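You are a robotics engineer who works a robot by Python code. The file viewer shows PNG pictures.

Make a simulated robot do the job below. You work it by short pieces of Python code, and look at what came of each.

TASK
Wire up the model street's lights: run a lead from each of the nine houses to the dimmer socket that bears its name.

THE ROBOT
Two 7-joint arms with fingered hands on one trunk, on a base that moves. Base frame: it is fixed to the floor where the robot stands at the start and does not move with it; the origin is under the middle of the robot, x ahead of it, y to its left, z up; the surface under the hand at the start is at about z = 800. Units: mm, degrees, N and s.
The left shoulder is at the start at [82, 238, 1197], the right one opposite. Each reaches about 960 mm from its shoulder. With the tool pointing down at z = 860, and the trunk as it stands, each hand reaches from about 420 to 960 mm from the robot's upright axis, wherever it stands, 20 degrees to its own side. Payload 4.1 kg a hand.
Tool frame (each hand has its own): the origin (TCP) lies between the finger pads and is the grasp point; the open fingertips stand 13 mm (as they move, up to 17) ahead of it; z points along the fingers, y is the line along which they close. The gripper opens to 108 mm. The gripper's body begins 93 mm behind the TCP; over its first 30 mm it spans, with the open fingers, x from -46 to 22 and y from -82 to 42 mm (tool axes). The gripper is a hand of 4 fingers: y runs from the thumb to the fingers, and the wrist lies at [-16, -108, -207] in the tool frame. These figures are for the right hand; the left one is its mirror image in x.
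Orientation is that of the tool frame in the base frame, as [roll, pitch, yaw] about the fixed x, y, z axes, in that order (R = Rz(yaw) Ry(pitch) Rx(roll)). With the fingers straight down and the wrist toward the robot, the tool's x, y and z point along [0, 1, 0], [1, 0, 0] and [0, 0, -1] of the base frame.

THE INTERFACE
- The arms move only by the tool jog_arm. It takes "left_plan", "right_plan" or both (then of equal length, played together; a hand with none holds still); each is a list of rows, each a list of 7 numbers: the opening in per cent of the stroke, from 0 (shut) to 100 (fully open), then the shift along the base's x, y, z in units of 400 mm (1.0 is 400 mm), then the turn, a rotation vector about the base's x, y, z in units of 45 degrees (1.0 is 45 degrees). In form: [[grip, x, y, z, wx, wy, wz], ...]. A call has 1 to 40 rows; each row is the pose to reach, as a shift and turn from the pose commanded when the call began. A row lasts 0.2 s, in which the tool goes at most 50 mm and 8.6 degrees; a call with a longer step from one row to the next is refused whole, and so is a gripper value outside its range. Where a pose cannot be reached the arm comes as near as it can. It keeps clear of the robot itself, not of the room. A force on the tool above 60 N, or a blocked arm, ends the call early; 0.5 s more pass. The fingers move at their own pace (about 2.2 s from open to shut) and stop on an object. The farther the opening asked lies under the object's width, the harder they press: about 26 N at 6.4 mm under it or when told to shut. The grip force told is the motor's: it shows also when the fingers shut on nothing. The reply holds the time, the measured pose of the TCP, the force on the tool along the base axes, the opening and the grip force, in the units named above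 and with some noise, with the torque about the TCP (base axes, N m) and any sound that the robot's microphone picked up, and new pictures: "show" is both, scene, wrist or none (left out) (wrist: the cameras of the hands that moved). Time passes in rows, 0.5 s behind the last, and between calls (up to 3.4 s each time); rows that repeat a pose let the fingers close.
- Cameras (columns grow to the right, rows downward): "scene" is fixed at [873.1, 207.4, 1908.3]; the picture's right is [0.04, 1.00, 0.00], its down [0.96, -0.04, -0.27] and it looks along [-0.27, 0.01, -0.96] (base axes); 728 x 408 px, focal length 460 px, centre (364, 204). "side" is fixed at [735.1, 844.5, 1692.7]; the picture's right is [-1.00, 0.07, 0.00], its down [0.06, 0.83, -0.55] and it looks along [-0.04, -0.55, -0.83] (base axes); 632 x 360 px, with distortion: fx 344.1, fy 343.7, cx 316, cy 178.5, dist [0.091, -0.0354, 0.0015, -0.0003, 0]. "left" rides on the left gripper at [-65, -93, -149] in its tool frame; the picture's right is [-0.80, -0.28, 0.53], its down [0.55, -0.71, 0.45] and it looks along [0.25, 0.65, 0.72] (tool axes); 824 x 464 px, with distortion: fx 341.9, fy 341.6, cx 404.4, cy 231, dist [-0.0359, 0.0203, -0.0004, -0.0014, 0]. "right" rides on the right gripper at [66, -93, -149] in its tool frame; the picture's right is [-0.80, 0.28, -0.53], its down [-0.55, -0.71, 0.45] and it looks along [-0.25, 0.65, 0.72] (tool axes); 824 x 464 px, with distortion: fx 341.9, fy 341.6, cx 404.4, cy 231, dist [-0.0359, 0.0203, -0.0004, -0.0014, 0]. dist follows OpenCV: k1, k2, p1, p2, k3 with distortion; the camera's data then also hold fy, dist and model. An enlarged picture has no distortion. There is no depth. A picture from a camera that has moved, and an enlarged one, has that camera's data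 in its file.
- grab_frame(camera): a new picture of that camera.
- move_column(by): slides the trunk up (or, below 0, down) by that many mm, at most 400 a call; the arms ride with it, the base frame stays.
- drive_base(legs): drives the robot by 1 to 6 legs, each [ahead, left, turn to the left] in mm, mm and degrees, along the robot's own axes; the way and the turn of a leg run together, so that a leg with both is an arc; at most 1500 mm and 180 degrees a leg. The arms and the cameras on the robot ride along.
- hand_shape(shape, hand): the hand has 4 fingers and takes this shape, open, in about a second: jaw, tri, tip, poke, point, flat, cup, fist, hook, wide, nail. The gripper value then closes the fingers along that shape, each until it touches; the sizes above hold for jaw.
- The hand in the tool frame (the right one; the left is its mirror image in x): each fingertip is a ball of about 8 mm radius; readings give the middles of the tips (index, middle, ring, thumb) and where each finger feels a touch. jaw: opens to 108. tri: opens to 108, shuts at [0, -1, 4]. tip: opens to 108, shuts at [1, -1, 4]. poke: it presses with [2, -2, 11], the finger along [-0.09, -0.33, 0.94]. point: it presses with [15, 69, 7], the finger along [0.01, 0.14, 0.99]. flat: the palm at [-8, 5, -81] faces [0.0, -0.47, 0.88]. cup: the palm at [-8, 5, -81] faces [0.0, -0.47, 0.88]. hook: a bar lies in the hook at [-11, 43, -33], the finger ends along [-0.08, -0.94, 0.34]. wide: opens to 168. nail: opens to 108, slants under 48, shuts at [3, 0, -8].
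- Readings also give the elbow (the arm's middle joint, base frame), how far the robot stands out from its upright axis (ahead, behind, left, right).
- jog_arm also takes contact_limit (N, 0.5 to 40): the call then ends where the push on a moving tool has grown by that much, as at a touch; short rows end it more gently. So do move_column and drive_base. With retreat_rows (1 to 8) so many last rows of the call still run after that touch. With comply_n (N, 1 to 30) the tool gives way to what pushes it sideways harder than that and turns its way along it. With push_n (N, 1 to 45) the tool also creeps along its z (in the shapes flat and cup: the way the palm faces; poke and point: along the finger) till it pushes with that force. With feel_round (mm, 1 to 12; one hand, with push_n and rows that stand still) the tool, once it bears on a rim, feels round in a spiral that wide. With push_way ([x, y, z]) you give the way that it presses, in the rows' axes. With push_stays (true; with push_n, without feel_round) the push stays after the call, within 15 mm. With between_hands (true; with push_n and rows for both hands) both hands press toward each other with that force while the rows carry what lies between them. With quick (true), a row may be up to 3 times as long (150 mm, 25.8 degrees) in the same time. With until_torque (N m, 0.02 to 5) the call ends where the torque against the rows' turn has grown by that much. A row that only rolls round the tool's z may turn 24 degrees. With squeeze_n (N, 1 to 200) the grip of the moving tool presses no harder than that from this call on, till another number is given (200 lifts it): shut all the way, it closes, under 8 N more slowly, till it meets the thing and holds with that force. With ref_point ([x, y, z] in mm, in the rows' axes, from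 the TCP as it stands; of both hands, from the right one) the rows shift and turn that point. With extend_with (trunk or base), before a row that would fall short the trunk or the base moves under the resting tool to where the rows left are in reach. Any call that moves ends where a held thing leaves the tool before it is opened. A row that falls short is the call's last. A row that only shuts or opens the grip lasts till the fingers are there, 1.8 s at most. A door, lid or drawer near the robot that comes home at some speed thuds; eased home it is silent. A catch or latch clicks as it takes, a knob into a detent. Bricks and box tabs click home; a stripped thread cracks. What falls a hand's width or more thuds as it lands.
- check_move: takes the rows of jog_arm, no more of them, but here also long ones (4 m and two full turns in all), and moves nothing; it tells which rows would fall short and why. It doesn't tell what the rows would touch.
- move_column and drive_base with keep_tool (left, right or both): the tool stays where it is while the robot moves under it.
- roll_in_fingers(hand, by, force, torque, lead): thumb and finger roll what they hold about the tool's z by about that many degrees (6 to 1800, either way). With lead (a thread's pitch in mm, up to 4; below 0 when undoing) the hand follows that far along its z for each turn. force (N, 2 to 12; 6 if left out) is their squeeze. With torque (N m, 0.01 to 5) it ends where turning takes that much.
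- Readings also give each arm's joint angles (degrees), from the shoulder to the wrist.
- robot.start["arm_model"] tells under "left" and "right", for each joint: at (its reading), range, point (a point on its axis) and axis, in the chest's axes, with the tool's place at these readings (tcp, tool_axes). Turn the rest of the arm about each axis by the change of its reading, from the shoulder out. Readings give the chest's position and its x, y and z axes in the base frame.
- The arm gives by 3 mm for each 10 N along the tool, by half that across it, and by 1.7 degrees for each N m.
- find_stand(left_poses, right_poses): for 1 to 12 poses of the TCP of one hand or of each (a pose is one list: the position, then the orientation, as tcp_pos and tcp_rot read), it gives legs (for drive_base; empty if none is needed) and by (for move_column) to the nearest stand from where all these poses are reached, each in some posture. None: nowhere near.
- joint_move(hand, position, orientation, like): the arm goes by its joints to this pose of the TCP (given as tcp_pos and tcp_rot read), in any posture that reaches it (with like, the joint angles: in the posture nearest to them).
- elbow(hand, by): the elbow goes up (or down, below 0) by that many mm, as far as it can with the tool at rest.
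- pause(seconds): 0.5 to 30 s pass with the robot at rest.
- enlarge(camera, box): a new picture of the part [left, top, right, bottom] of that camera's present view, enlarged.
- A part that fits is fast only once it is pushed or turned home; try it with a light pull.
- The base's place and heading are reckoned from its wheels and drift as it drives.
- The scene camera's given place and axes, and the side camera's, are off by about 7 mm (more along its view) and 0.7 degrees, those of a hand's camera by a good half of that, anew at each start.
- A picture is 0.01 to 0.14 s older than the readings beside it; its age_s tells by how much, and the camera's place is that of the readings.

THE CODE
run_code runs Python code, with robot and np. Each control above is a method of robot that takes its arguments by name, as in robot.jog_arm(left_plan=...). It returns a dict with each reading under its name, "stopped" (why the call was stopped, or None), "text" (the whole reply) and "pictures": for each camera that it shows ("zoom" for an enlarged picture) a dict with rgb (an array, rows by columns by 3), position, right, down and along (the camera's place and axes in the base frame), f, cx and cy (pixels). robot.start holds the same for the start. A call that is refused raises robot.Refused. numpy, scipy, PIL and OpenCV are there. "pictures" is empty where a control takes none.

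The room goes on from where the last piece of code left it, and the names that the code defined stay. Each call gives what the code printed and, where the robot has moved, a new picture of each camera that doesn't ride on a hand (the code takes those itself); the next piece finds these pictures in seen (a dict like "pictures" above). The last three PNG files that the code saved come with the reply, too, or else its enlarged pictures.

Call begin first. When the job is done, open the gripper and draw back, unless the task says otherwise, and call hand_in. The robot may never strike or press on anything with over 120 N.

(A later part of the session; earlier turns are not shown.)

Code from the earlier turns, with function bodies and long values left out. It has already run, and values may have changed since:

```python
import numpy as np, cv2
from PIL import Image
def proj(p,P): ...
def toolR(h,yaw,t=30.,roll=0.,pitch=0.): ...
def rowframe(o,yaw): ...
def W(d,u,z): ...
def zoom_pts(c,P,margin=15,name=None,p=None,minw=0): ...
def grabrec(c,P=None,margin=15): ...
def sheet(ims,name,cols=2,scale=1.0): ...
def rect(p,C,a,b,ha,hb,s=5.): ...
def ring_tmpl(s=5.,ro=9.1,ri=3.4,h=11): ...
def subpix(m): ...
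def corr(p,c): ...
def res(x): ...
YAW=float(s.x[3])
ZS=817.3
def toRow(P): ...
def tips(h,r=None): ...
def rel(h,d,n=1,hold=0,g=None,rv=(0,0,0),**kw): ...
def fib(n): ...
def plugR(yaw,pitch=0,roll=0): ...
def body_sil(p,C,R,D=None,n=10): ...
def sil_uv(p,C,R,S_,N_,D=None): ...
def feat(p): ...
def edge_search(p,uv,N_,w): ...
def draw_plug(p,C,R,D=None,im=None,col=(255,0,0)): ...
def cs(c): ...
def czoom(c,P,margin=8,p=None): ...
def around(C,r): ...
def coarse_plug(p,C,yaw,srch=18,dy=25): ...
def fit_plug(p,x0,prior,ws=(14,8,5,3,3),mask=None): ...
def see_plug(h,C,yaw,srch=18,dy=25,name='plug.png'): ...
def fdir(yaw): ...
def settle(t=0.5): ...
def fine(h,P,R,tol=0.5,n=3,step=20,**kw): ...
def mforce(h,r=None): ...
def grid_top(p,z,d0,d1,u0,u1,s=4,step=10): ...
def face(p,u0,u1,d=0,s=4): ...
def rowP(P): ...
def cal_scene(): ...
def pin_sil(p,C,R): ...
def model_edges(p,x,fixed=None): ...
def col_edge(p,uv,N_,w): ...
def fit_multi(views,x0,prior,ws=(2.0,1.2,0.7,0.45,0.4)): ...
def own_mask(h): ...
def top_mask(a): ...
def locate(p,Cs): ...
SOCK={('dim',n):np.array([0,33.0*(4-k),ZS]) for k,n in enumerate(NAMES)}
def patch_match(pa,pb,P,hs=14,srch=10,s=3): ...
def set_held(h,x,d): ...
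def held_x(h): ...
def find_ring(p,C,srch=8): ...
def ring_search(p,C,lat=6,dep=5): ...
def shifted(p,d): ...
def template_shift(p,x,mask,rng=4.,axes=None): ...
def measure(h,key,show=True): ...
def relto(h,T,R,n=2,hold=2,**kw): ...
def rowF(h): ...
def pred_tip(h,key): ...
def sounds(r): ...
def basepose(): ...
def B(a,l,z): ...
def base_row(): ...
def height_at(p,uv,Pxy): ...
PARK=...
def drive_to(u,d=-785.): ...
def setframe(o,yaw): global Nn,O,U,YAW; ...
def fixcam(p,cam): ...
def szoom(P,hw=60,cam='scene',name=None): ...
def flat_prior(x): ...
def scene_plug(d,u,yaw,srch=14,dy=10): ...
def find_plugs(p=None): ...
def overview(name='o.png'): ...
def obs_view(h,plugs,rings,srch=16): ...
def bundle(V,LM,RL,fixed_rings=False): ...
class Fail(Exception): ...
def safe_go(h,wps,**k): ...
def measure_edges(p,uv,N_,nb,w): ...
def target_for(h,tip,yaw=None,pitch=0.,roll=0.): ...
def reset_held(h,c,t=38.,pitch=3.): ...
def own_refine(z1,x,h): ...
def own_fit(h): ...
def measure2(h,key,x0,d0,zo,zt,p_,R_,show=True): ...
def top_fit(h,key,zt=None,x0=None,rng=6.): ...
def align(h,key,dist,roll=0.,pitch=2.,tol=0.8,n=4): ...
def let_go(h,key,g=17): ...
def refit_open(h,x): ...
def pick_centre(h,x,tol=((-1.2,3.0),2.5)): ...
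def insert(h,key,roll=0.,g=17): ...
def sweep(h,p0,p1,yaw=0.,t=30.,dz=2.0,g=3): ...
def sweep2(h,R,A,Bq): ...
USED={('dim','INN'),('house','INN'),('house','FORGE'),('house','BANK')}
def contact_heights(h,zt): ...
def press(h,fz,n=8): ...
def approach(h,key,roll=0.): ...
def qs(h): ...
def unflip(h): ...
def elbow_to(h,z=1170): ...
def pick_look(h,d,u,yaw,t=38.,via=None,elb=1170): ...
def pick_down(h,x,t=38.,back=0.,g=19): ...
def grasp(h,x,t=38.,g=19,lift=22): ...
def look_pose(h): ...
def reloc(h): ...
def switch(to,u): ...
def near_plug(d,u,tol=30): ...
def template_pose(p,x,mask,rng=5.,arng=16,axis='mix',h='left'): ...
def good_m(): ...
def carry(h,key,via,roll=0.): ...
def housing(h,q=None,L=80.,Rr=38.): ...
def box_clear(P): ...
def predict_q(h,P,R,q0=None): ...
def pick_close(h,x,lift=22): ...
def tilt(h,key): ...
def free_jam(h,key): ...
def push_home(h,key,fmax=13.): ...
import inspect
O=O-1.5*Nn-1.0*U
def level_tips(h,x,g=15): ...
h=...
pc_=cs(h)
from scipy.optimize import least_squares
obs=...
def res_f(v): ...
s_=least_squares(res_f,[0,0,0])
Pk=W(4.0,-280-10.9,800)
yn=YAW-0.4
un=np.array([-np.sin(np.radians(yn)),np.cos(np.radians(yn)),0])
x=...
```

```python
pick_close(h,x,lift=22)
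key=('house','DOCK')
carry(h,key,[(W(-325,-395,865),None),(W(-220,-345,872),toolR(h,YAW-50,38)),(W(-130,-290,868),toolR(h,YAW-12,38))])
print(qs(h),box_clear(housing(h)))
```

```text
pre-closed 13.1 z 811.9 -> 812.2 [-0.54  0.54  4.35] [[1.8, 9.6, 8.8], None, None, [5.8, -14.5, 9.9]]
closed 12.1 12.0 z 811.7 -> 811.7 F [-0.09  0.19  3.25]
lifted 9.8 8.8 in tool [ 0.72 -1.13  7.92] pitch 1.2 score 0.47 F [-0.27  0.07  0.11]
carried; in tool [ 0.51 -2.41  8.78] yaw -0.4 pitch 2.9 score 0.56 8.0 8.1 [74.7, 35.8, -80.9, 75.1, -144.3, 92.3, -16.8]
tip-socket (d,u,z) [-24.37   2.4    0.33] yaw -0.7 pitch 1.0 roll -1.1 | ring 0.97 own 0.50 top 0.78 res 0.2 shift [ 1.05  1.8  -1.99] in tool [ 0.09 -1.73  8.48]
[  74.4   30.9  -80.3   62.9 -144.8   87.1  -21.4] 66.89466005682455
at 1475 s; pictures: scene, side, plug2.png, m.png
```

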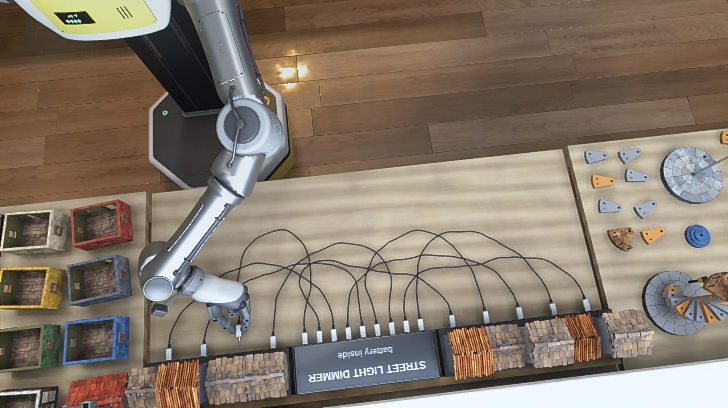

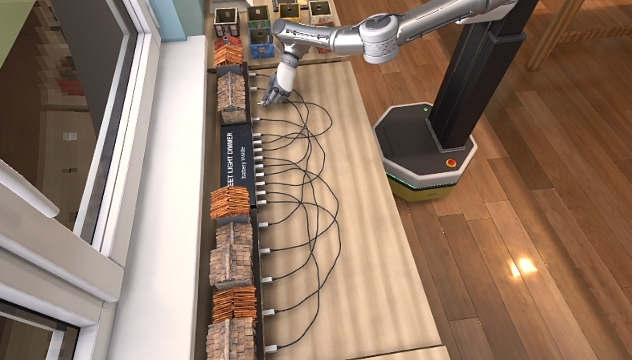

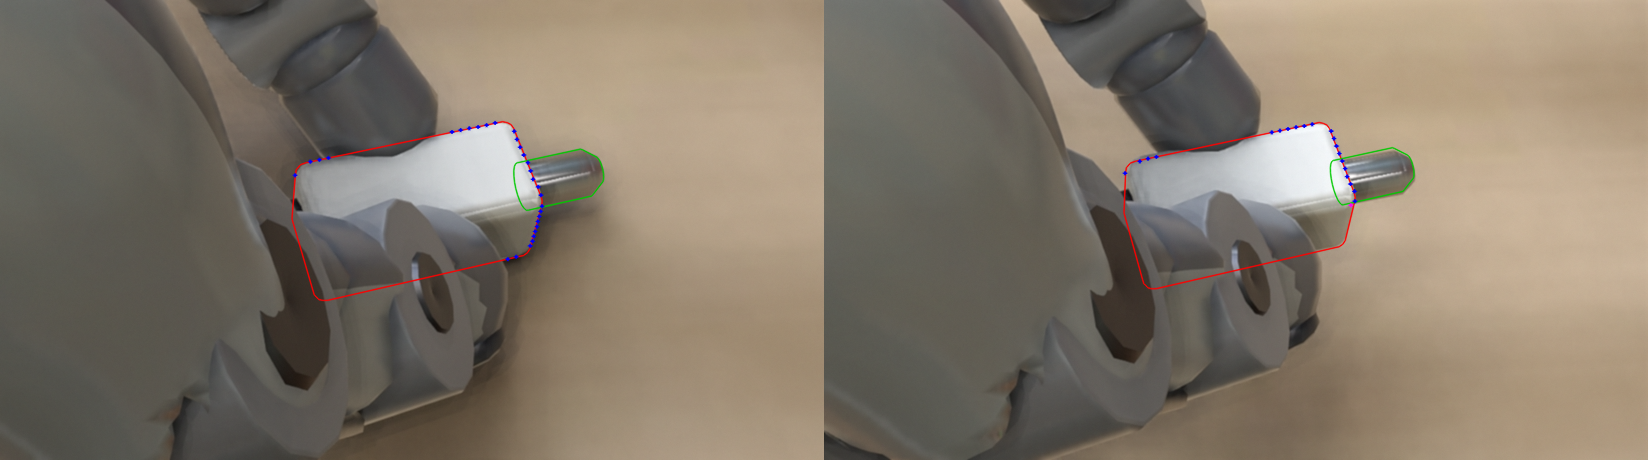

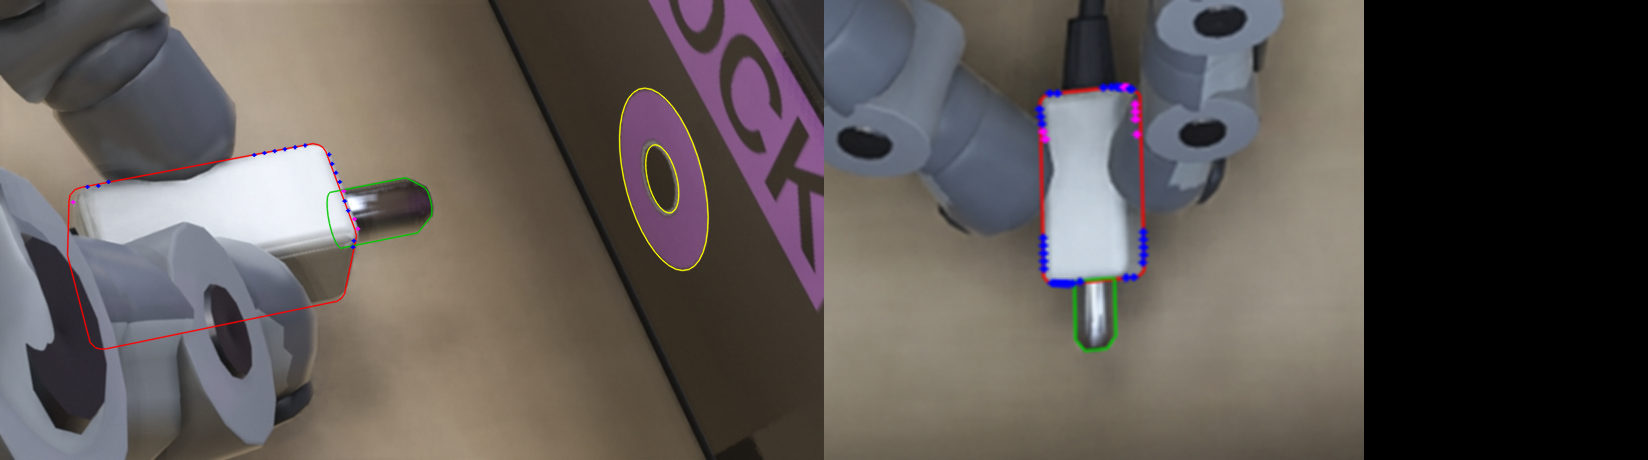

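```python
insert(h,key,g=17)
USED.add(key)
```

```text
tip-socket (d,u,z) [-10.34   0.11  -0.16] yaw -0.4 pitch 1.1 roll 0.4 | ring 0.96 own 0.69 top 0.80 res 0.2 shift [ 0.42  3.   -2.77] in tool [ 0.4  -3.03  8.92]
7 [6.16 0.08 0.34] F [-6.2   0.16  1.43] depth 5.3 u 0.2 yaw -1.6 8.0 18.7 [] 
8 [5.97 0.39 0.04] F [-7.32 -0.02  1.79] depth 5.7 u -0.4 yaw -1.9 7.9 25.1 [] 
9 [ 6.46 -0.92 -1.26] F [-9.23  0.03  2.72] depth 6.2 u 0.3 yaw 0.2 7.9 25.3 [] 
10 [ 8.66 -0.24  0.14] F [-7.83 -0.38  1.77] depth 8.5 u -0.2 yaw -1.8 7.9 25.4 [] 
11 [11.16  0.05 -0.26] F [-7.53  0.02  2.32] depth 10.1 u 0.1 yaw -0.4 7.9 24.6 ['heard: snap'] 
12 [11.55  0.04 -0.3 ] F [-9.8  -0.43  1.85] depth 10.6 u -1.3 yaw -6.4 7.9 25.2 [] 
13 [11.86  0.54 -1.3 ] F [-15.65  -0.45   2.76] depth 10.8 u -0.9 yaw -4.7 7.9 25.1 [] 
pull [ 2.38 -0.52  0.73] depth 9.5 []
open 19.3 [-0.16 -0.12 -0.05] None
seated depth 10.0 u 0.2 yaw -1.5
at 1508 s; pictures: scene, side, pre.png, m.png
```

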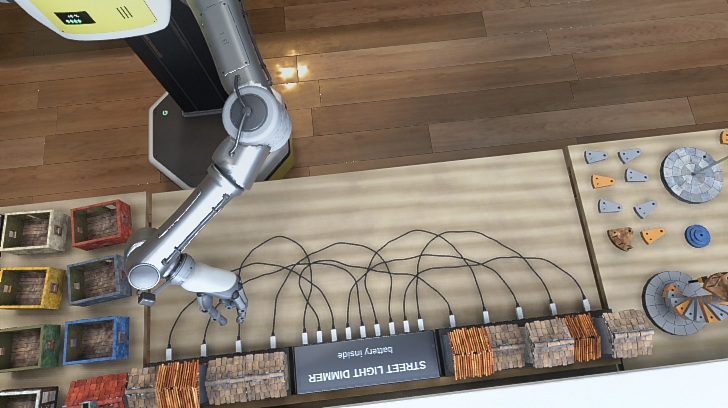

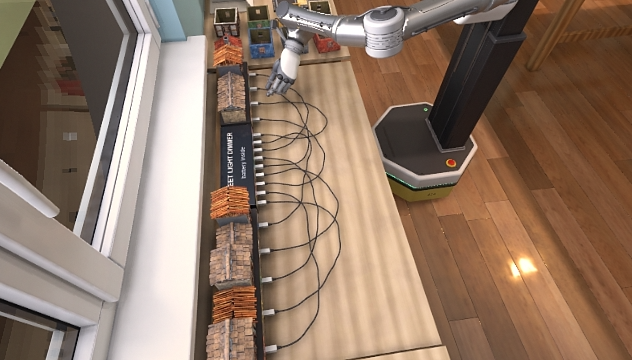

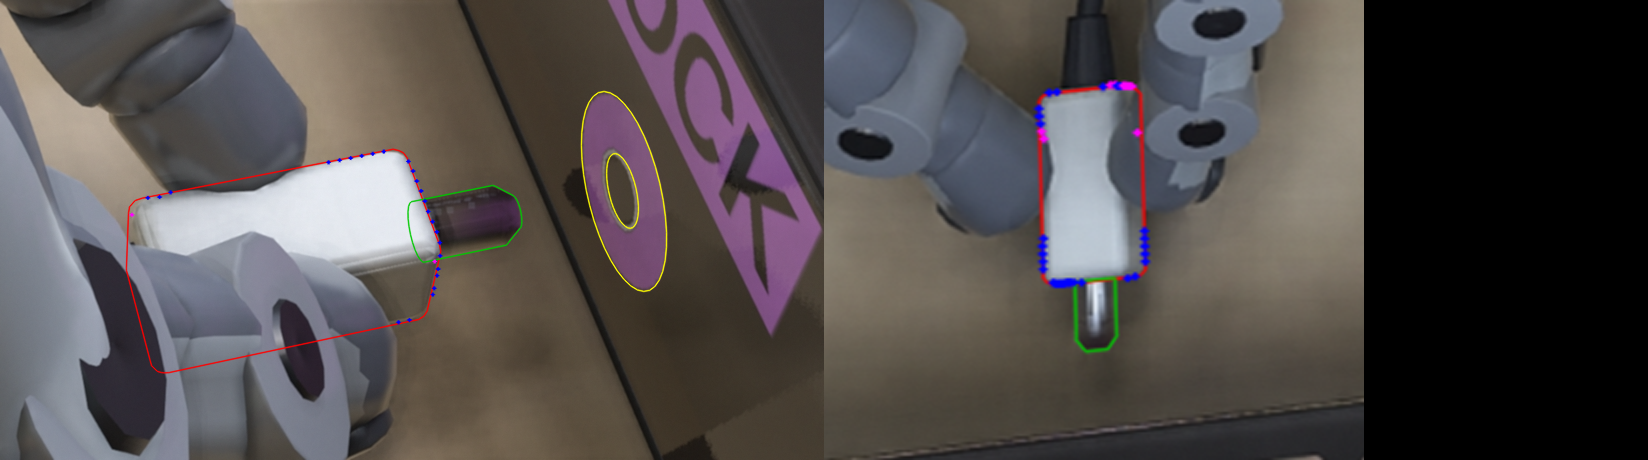

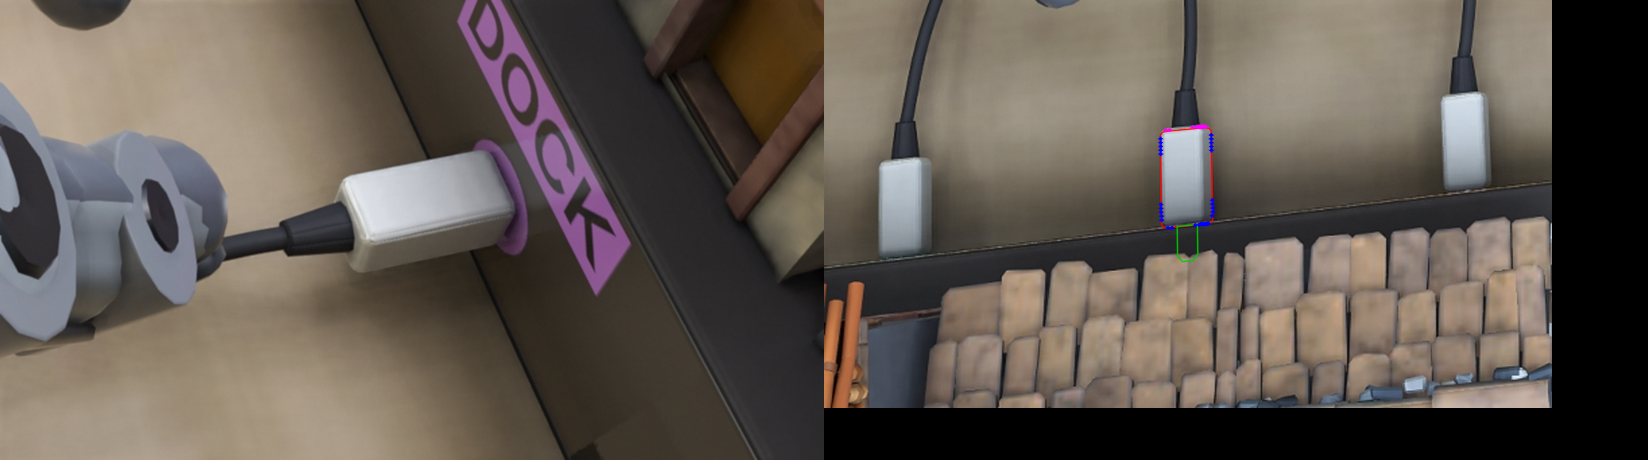

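```python
safe_go(h,[(W(-200,-280,950),toolR(h,YAW-20,35))],quiet=True,g=21,hold=2)
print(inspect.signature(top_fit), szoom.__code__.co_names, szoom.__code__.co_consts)
order=sorted(SOCK,key=lambda k:SOCK[k][1])
for k in order:
    try:
        print(k,end=' '); o_=top_fit(h,k); print([np.round(v,2) for v in o_ if np.size(v)<10] if isinstance(o_,tuple) else o_)
    except Exception as e:
        print('ERR',repr(e))
```

```text
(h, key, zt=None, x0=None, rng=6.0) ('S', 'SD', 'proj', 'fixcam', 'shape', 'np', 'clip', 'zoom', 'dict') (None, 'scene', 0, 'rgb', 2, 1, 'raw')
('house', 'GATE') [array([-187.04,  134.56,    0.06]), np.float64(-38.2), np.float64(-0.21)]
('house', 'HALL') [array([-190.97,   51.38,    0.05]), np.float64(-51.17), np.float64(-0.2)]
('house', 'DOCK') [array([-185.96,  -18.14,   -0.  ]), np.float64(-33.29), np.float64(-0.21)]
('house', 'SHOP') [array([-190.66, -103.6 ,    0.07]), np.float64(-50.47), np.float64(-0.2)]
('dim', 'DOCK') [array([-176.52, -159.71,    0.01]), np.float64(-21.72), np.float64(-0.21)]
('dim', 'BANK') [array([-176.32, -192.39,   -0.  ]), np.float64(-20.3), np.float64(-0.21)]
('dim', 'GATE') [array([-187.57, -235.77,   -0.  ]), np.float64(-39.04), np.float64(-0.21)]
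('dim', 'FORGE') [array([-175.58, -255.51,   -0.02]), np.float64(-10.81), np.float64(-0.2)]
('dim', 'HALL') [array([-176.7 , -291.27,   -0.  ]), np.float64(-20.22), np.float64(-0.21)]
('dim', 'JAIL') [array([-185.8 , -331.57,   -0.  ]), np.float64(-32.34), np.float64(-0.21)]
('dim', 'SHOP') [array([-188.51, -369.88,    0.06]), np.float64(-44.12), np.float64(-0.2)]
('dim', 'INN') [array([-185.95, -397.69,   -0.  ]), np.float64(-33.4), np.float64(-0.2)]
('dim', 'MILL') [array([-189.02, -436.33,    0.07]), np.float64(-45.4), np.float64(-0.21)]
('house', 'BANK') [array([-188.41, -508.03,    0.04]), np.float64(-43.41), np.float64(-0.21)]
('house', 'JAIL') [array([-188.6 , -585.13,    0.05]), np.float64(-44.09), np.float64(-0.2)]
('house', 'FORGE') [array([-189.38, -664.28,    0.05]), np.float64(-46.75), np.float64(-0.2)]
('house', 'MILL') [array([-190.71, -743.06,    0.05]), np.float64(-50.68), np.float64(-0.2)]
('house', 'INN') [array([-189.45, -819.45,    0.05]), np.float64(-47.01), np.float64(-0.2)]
at 1509 s; pictures: scene, side, 2585_zoom.png, 2586_zoom.png, 2587_zoom.png
```

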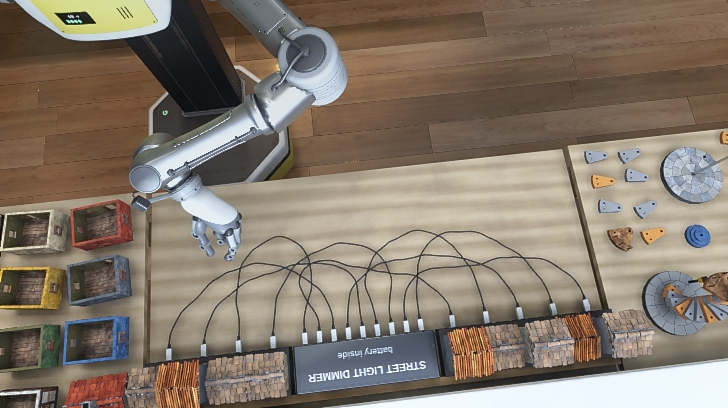

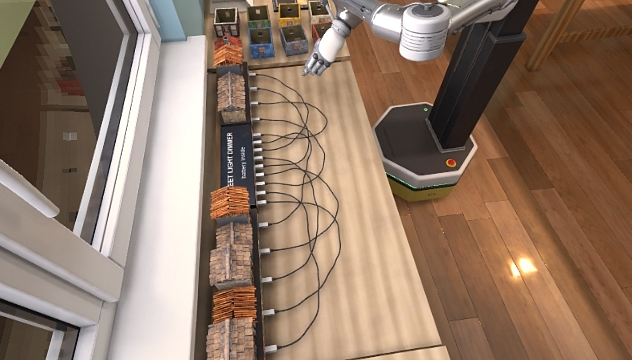

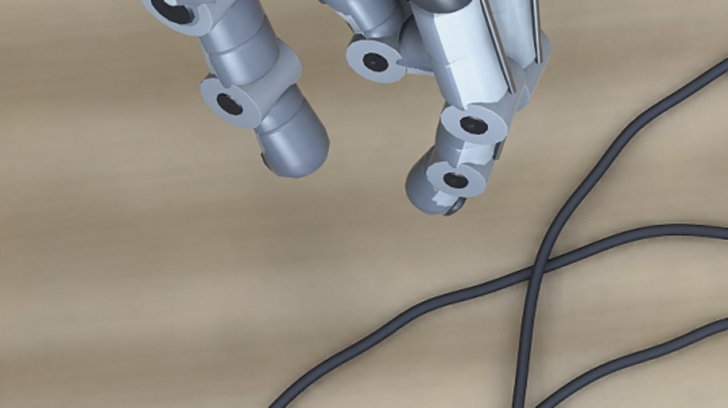

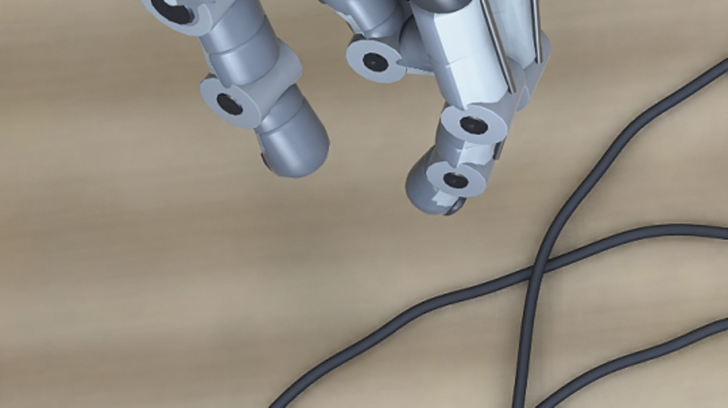

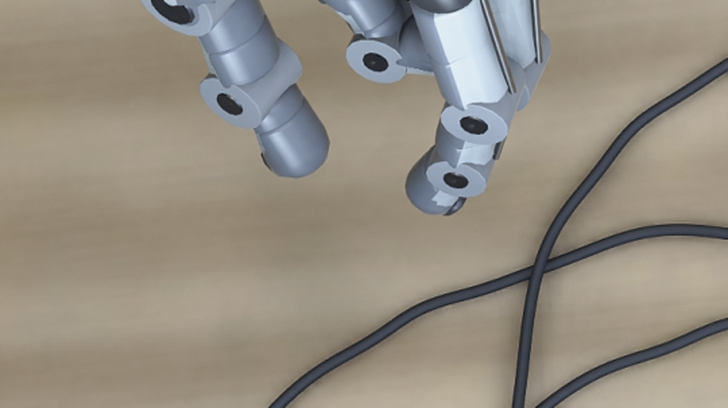

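```python
ims=[]
for cx_,cy_ in [(221,344),(335,332),(400,325),(500,314),(560,308)]:
    r=robot.enlarge(camera='scene',box=[cx_-61,cy_-34,cx_+61,cy_+34])
    ims.append(r['pictures']['zoom']['rgb'])
def up2(a): return np.array(Image.fromarray(a).resize((a.shape[1]*2,a.shape[0]*2),Image.LANCZOS))
Image.fromarray(up2(ims[0])).save('c1.png')
Image.fromarray(np.vstack([up2(ims[1])[200:700],up2(ims[2])[200:700]])).save('c2.png')
Image.fromarray(np.vstack([up2(ims[3])[200:700],up2(ims[4])[200:700]])).save('c3.png')
```

```text
at 1509 s; pictures: c1.png, c2.png, c3.png
```

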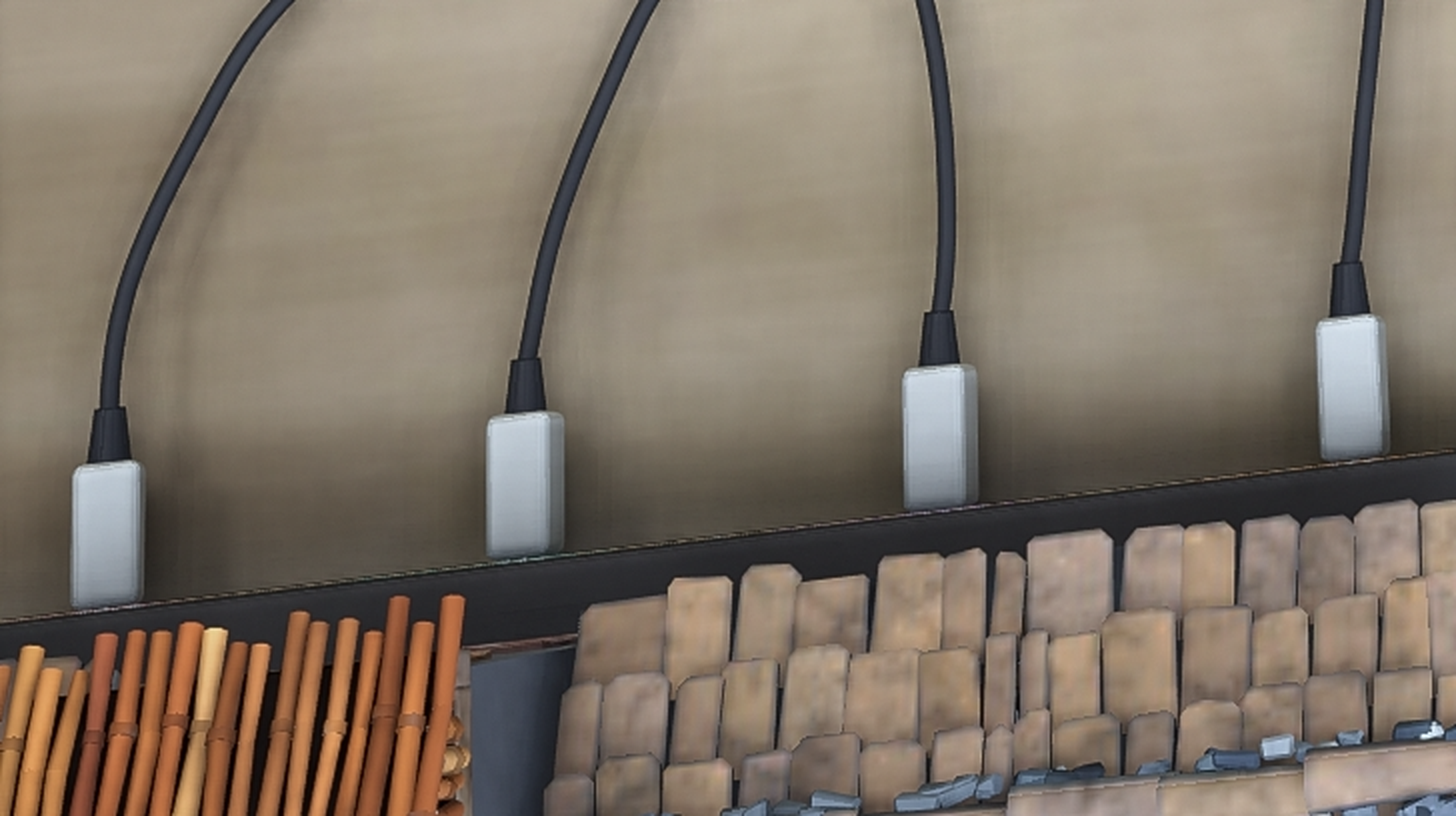

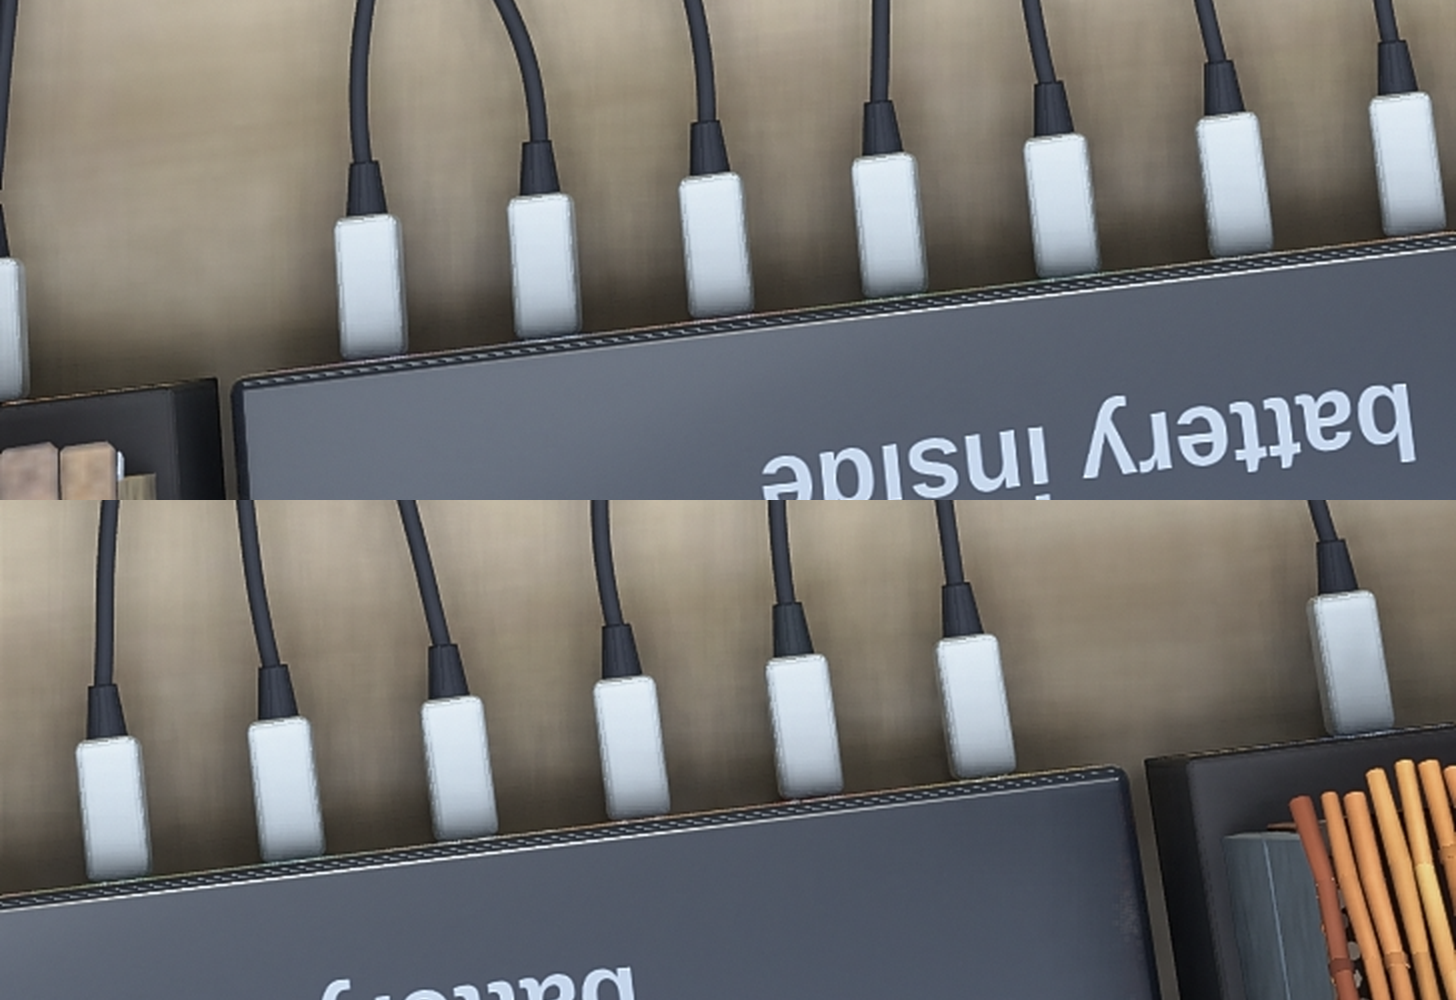

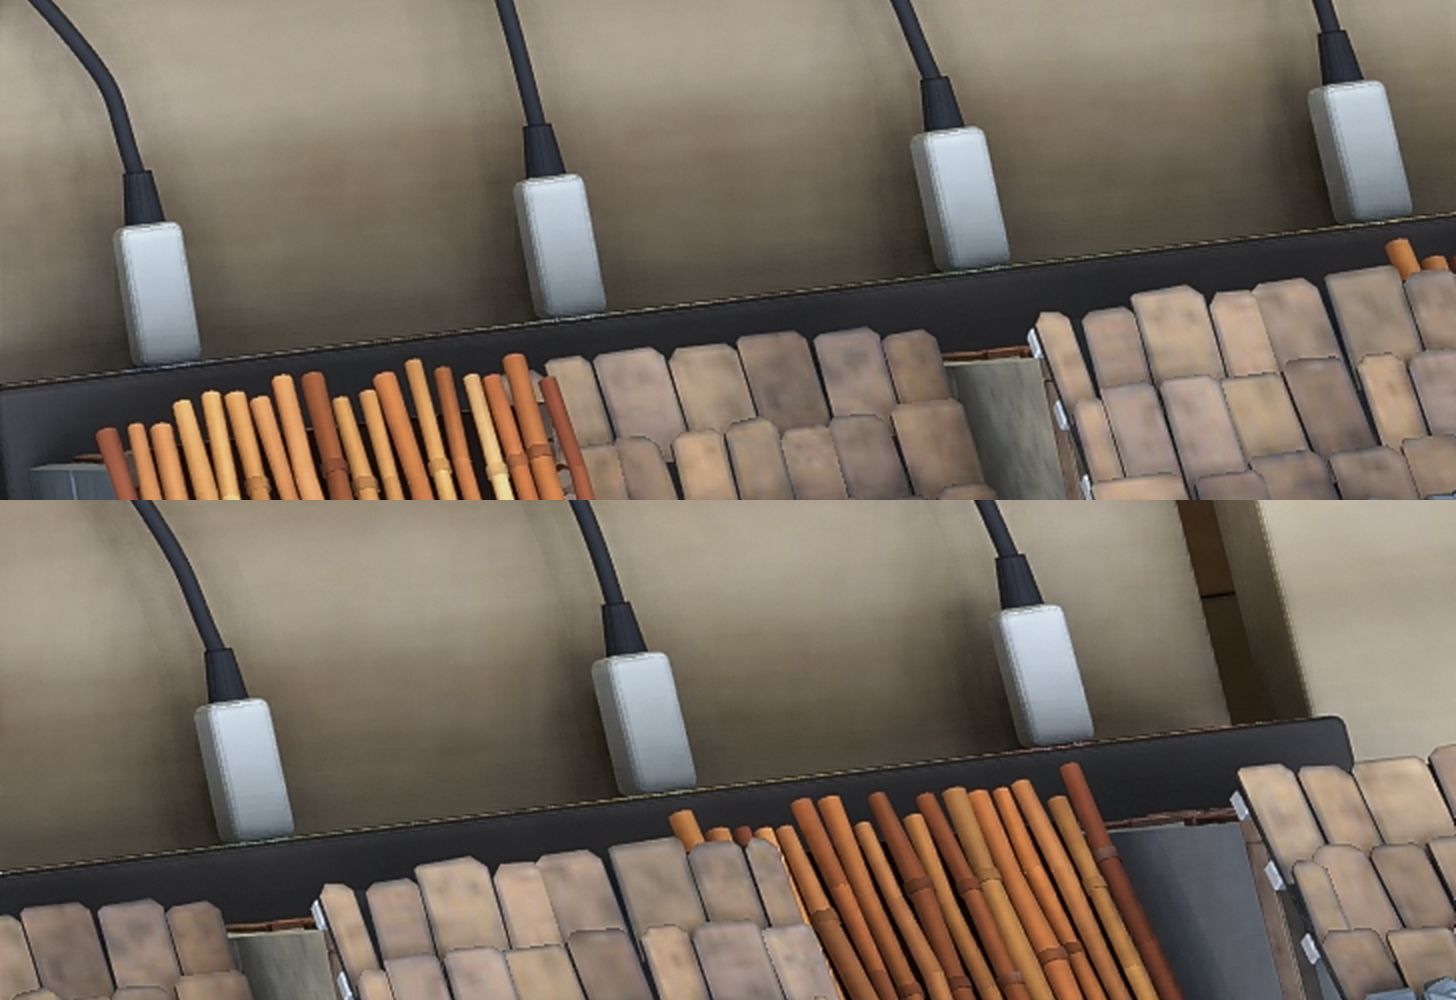

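```python
from scipy import ndimage as ndi
def standout(cx_,cy_):
    acc=[]
    for i in range(4):
        r=robot.enlarge(camera='scene',box=[cx_-61,cy_-34,cx_+61,cy_+34]); z_=r['pictures']['zoom']; acc.append(z_['rgb'].astype(float))
    a_=np.mean(acc,0); g_=a_.mean(2)
    m_=(a_[...,2]>150)&(a_[...,2]>a_[...,0]+2)
    m_=ndi.binary_opening(m_,np.ones((9,9))); lab,n_=ndi.label(m_); out=[]
    mmpx=(1908-823)/z_['f']/0.96
    for i in range(1,n_+1):
        ys,xs=np.nonzero(lab==i)
        if not 1100<len(ys)<3200 or xs.min()<35 or xs.max()>693: continue
        xc,yc=xs.mean(),ys.mean(); sl=-0.1176
        top=ys.min(); xt=xs[ys<top+10].mean()
        yy=np.arange(top-8,top+12,0.1)
        pr=np.mean([ndi.map_coordinates(g_,[yy+sl*dx,np.full_like(yy,xt+dx)],order=1) for dx in np.arange(-5,5.1,1)],0)
        yb=yy[np.argmax(ndi.gaussian_filter1d(pr,8,order=1))]
        yy2=np.arange(top+58,top+90,0.1); ends=[]
        for sgn in (-1,1):
            pr=np.mean([ndi.map_coordinates(g_,[yy2+sl*dx,np.full_like(yy2,xt+dx)],order=1) for dx in sgn*np.arange(30,44,1)],0)
            ends.append(yy2[np.argmin(ndi.gaussian_filter1d(pr,8,order=1))])
        out.append((round(cx_+(xc-364)/5.97),round(float(np.mean(ends)-yb),1),np.round(ends-yb,1).tolist()))
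    return sorted(out),mmpx,a_
for c_ in [(221,344),(335,332),(400,325),(500,314),(560,308)]:
    o_,mm_,a_=standout(*c_); print(round(mm_,3),o_)
    if c_[0]==221: keep_=a_
Image.fromarray(np.hstack([np.clip(keep_[y0:y0+50,x0:x0+60]*1.8,0,255) for x0,y0 in [(24,278),(232,253),(440,229),(646,205)]]).astype(np.uint8)).resize((1680,350),Image.LANCZOS).save('c1.png')
```

```text
0.412 [(169, 74.0, [74.0, 73.9]), (203, 74.3, [74.3, 74.3]), (238, 73.2, [73.3, 73.2]), (273, 73.7, [73.7, 73.7])]
0.412 [(305, 73.8, [73.8, 73.8]), (319, 73.7, [73.7, 73.7]), (334, 73.7, [73.8, 73.7]), (348, 77.1, [73.4, 80.8]), (363, 80.5, [80.6, 80.5]), (377, 80.8, [80.9, 80.8])]
0.412 [(348, 77.4, [73.6, 81.1]), (363, 80.5, [80.5, 80.4]), (377, 80.9, [80.9, 80.8]), (392, 80.6, [80.7, 80.6]), (406, 81.3, [81.4, 81.3]), (421, 77.5, [81.4, 73.7]), (452, 72.9, [73.0, 72.9])]
0.412 [(452, 73.0, [73.0, 73.0]), (486, 73.0, [73.0, 73.0]), (520, 72.6, [72.7, 72.6])]
0.412 [(520, 72.7, [72.7, 72.6]), (553, 72.4, [72.5, 72.4]), (587, 72.5, [72.6, 72.4])]
at 1509 s; pictures: c1.png
```

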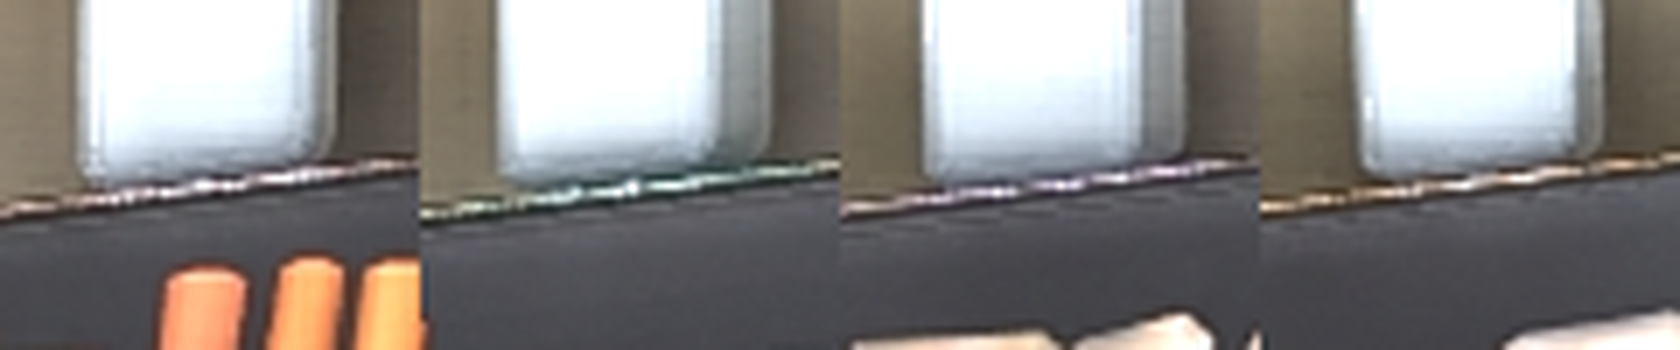

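```python
safe_go(h,[(W(-280,-250,1020),toolR(h,YAW-30,25))],quiet=True,g=21)
safe_go('left',[PARK['left']()],quiet=True,g=21)
rows=[[100,0,0,0,0,0,0]]*10
r=robot.jog_arm(left_plan=rows,right_plan=rows)
print(r['text'])
overview()
```

```text
clock: 1520.1
left_tcp_pos: [424.4, 39.6, 1189.8]
left_tcp_rot: [-179.8, 14.9, 150.4]
left_wrist_force: [0.4, 0.6, 0.0]
left_mean force: [0.03, -0.04, 0.06]
left_ft_torque: [-0.01, 0.0, 0.04]
left_opening: 105.0
left_finger_force: 0.0
left_shape: tip
left_fingertips: [[-0.3, 60.9, 2.8], [8.8, -3.6, -50.6], [26.3, -6.1, -60.1], [7.1, -60.8, 2.2]]
left_joint angles: [101.2, 108.1, -62.5, 133.4, -90.4, 102.9, -71.8]
left_elbow: [129.0, 254.4, 1329.1]
right_tcp_pos: [433.5, -703.3, 1191.3]
right_tcp_rot: [-179.6, -15.3, 30.5]
right_wrist_force: [0.9, 0.4, 0.0]
right_mean force: [0.06, -0.01, -0.01]
right_ft_torque: [-0.03, 0.01, -0.01]
right_opening: 103.3
right_finger_force: 0.1
right_shape: tip
right_fingertips: [[1.3, 59.7, 4.2], [-9.3, -3.2, -51.3], [-27.2, -7.1, -59.4], [-7.3, -61.7, 2.2]]
right_joint angles: [97.8, 107.8, -58.0, 133.8, -89.5, 104.2, -70.1]
right_elbow: [153.9, -929.2, 1329.0]
left joints allow a turn about the tool's z of: [70.0, -270.0]
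right joints allow a turn about the tool's z of: [270.0, -70.0]
trunk travel left (down, up): [-683.0, 257.0]
robot x, y, heading: [33.0, -340.4, 1.3]
stands out: [444.0, 289.0, 672.0, 672.0]
chest position: [33.5, -340.8, 1173.7]
chest axes: [[0.9998, 0.0188, -0.002], [-0.0188, 0.9998, 0.0], [0.002, 0.0, 1.0]]
at 1520 s; pictures: scene, side, o.png
```

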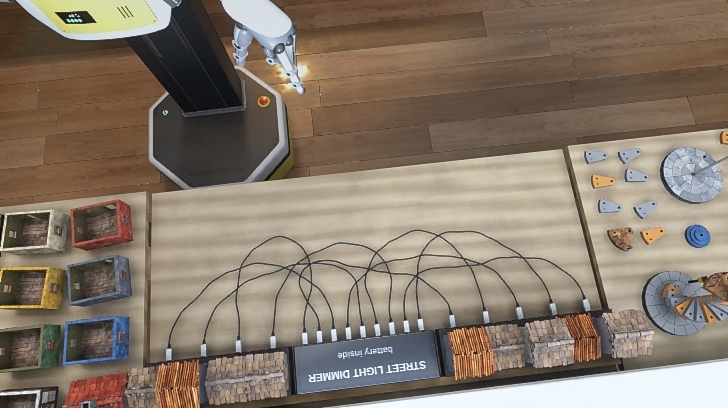

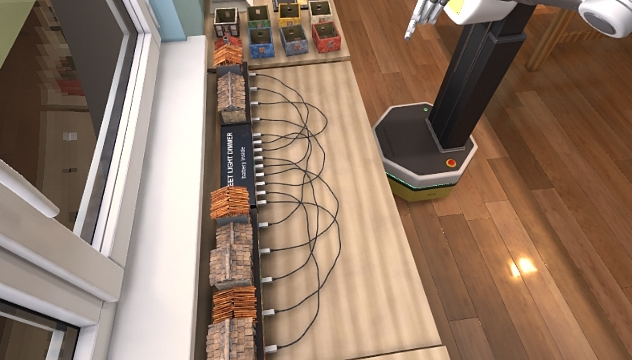

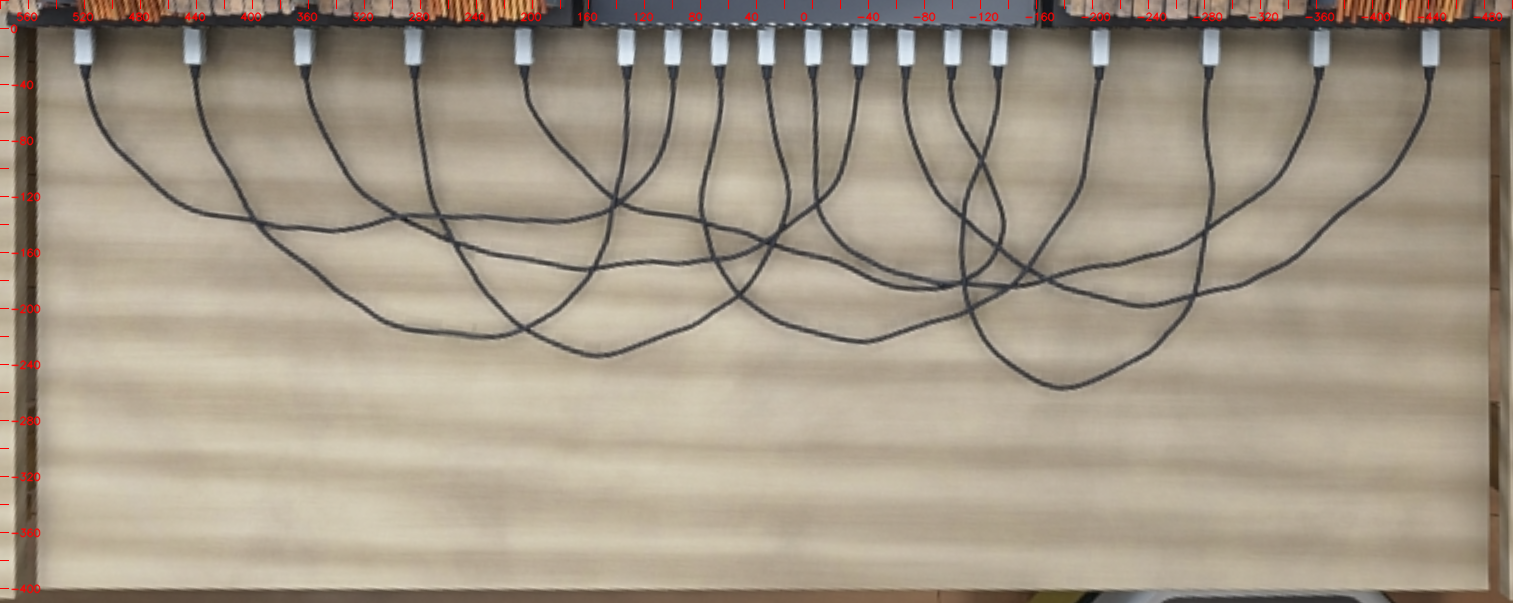

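```python
out=[]
for c in ('scene','side'):
    a0=robot.start['pictures'][c]['rgb']; a1=robot.grab_frame(camera=c)['pictures'][c]['rgb']
    df=np.clip(np.abs(ndi.gaussian_filter(a0.astype(float),(0.8,0.8,0))-ndi.gaussian_filter(a1.astype(float),(0.8,0.8,0)))*3,0,255).astype(np.uint8)
    Image.fromarray(np.vstack([np.hstack([a0,a1]),np.hstack([df,df*0])])).save('diff_%s.png'%c)
```

```text
at 1520 s; pictures: diff_scene.png, diff_side.png
```

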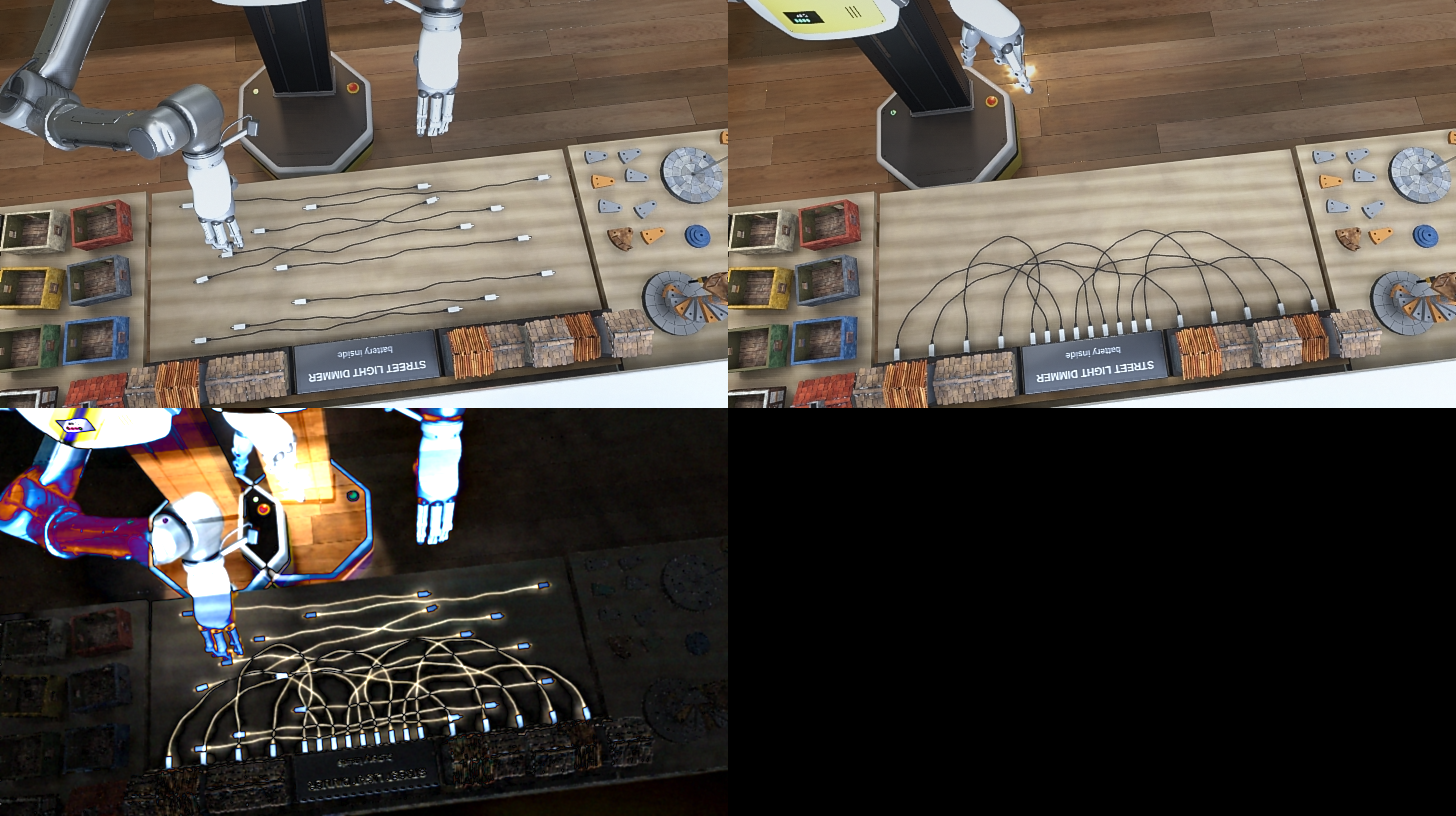

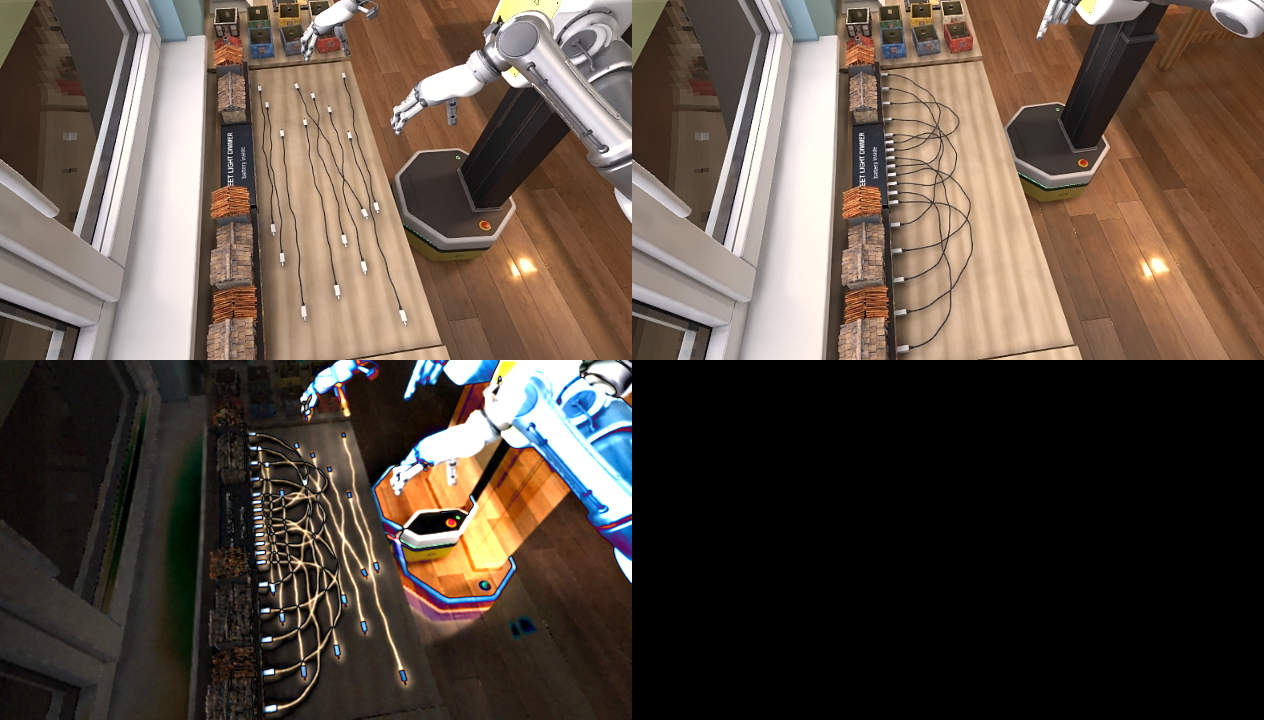

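Request:
hand_in()

```text
Handed in.
```

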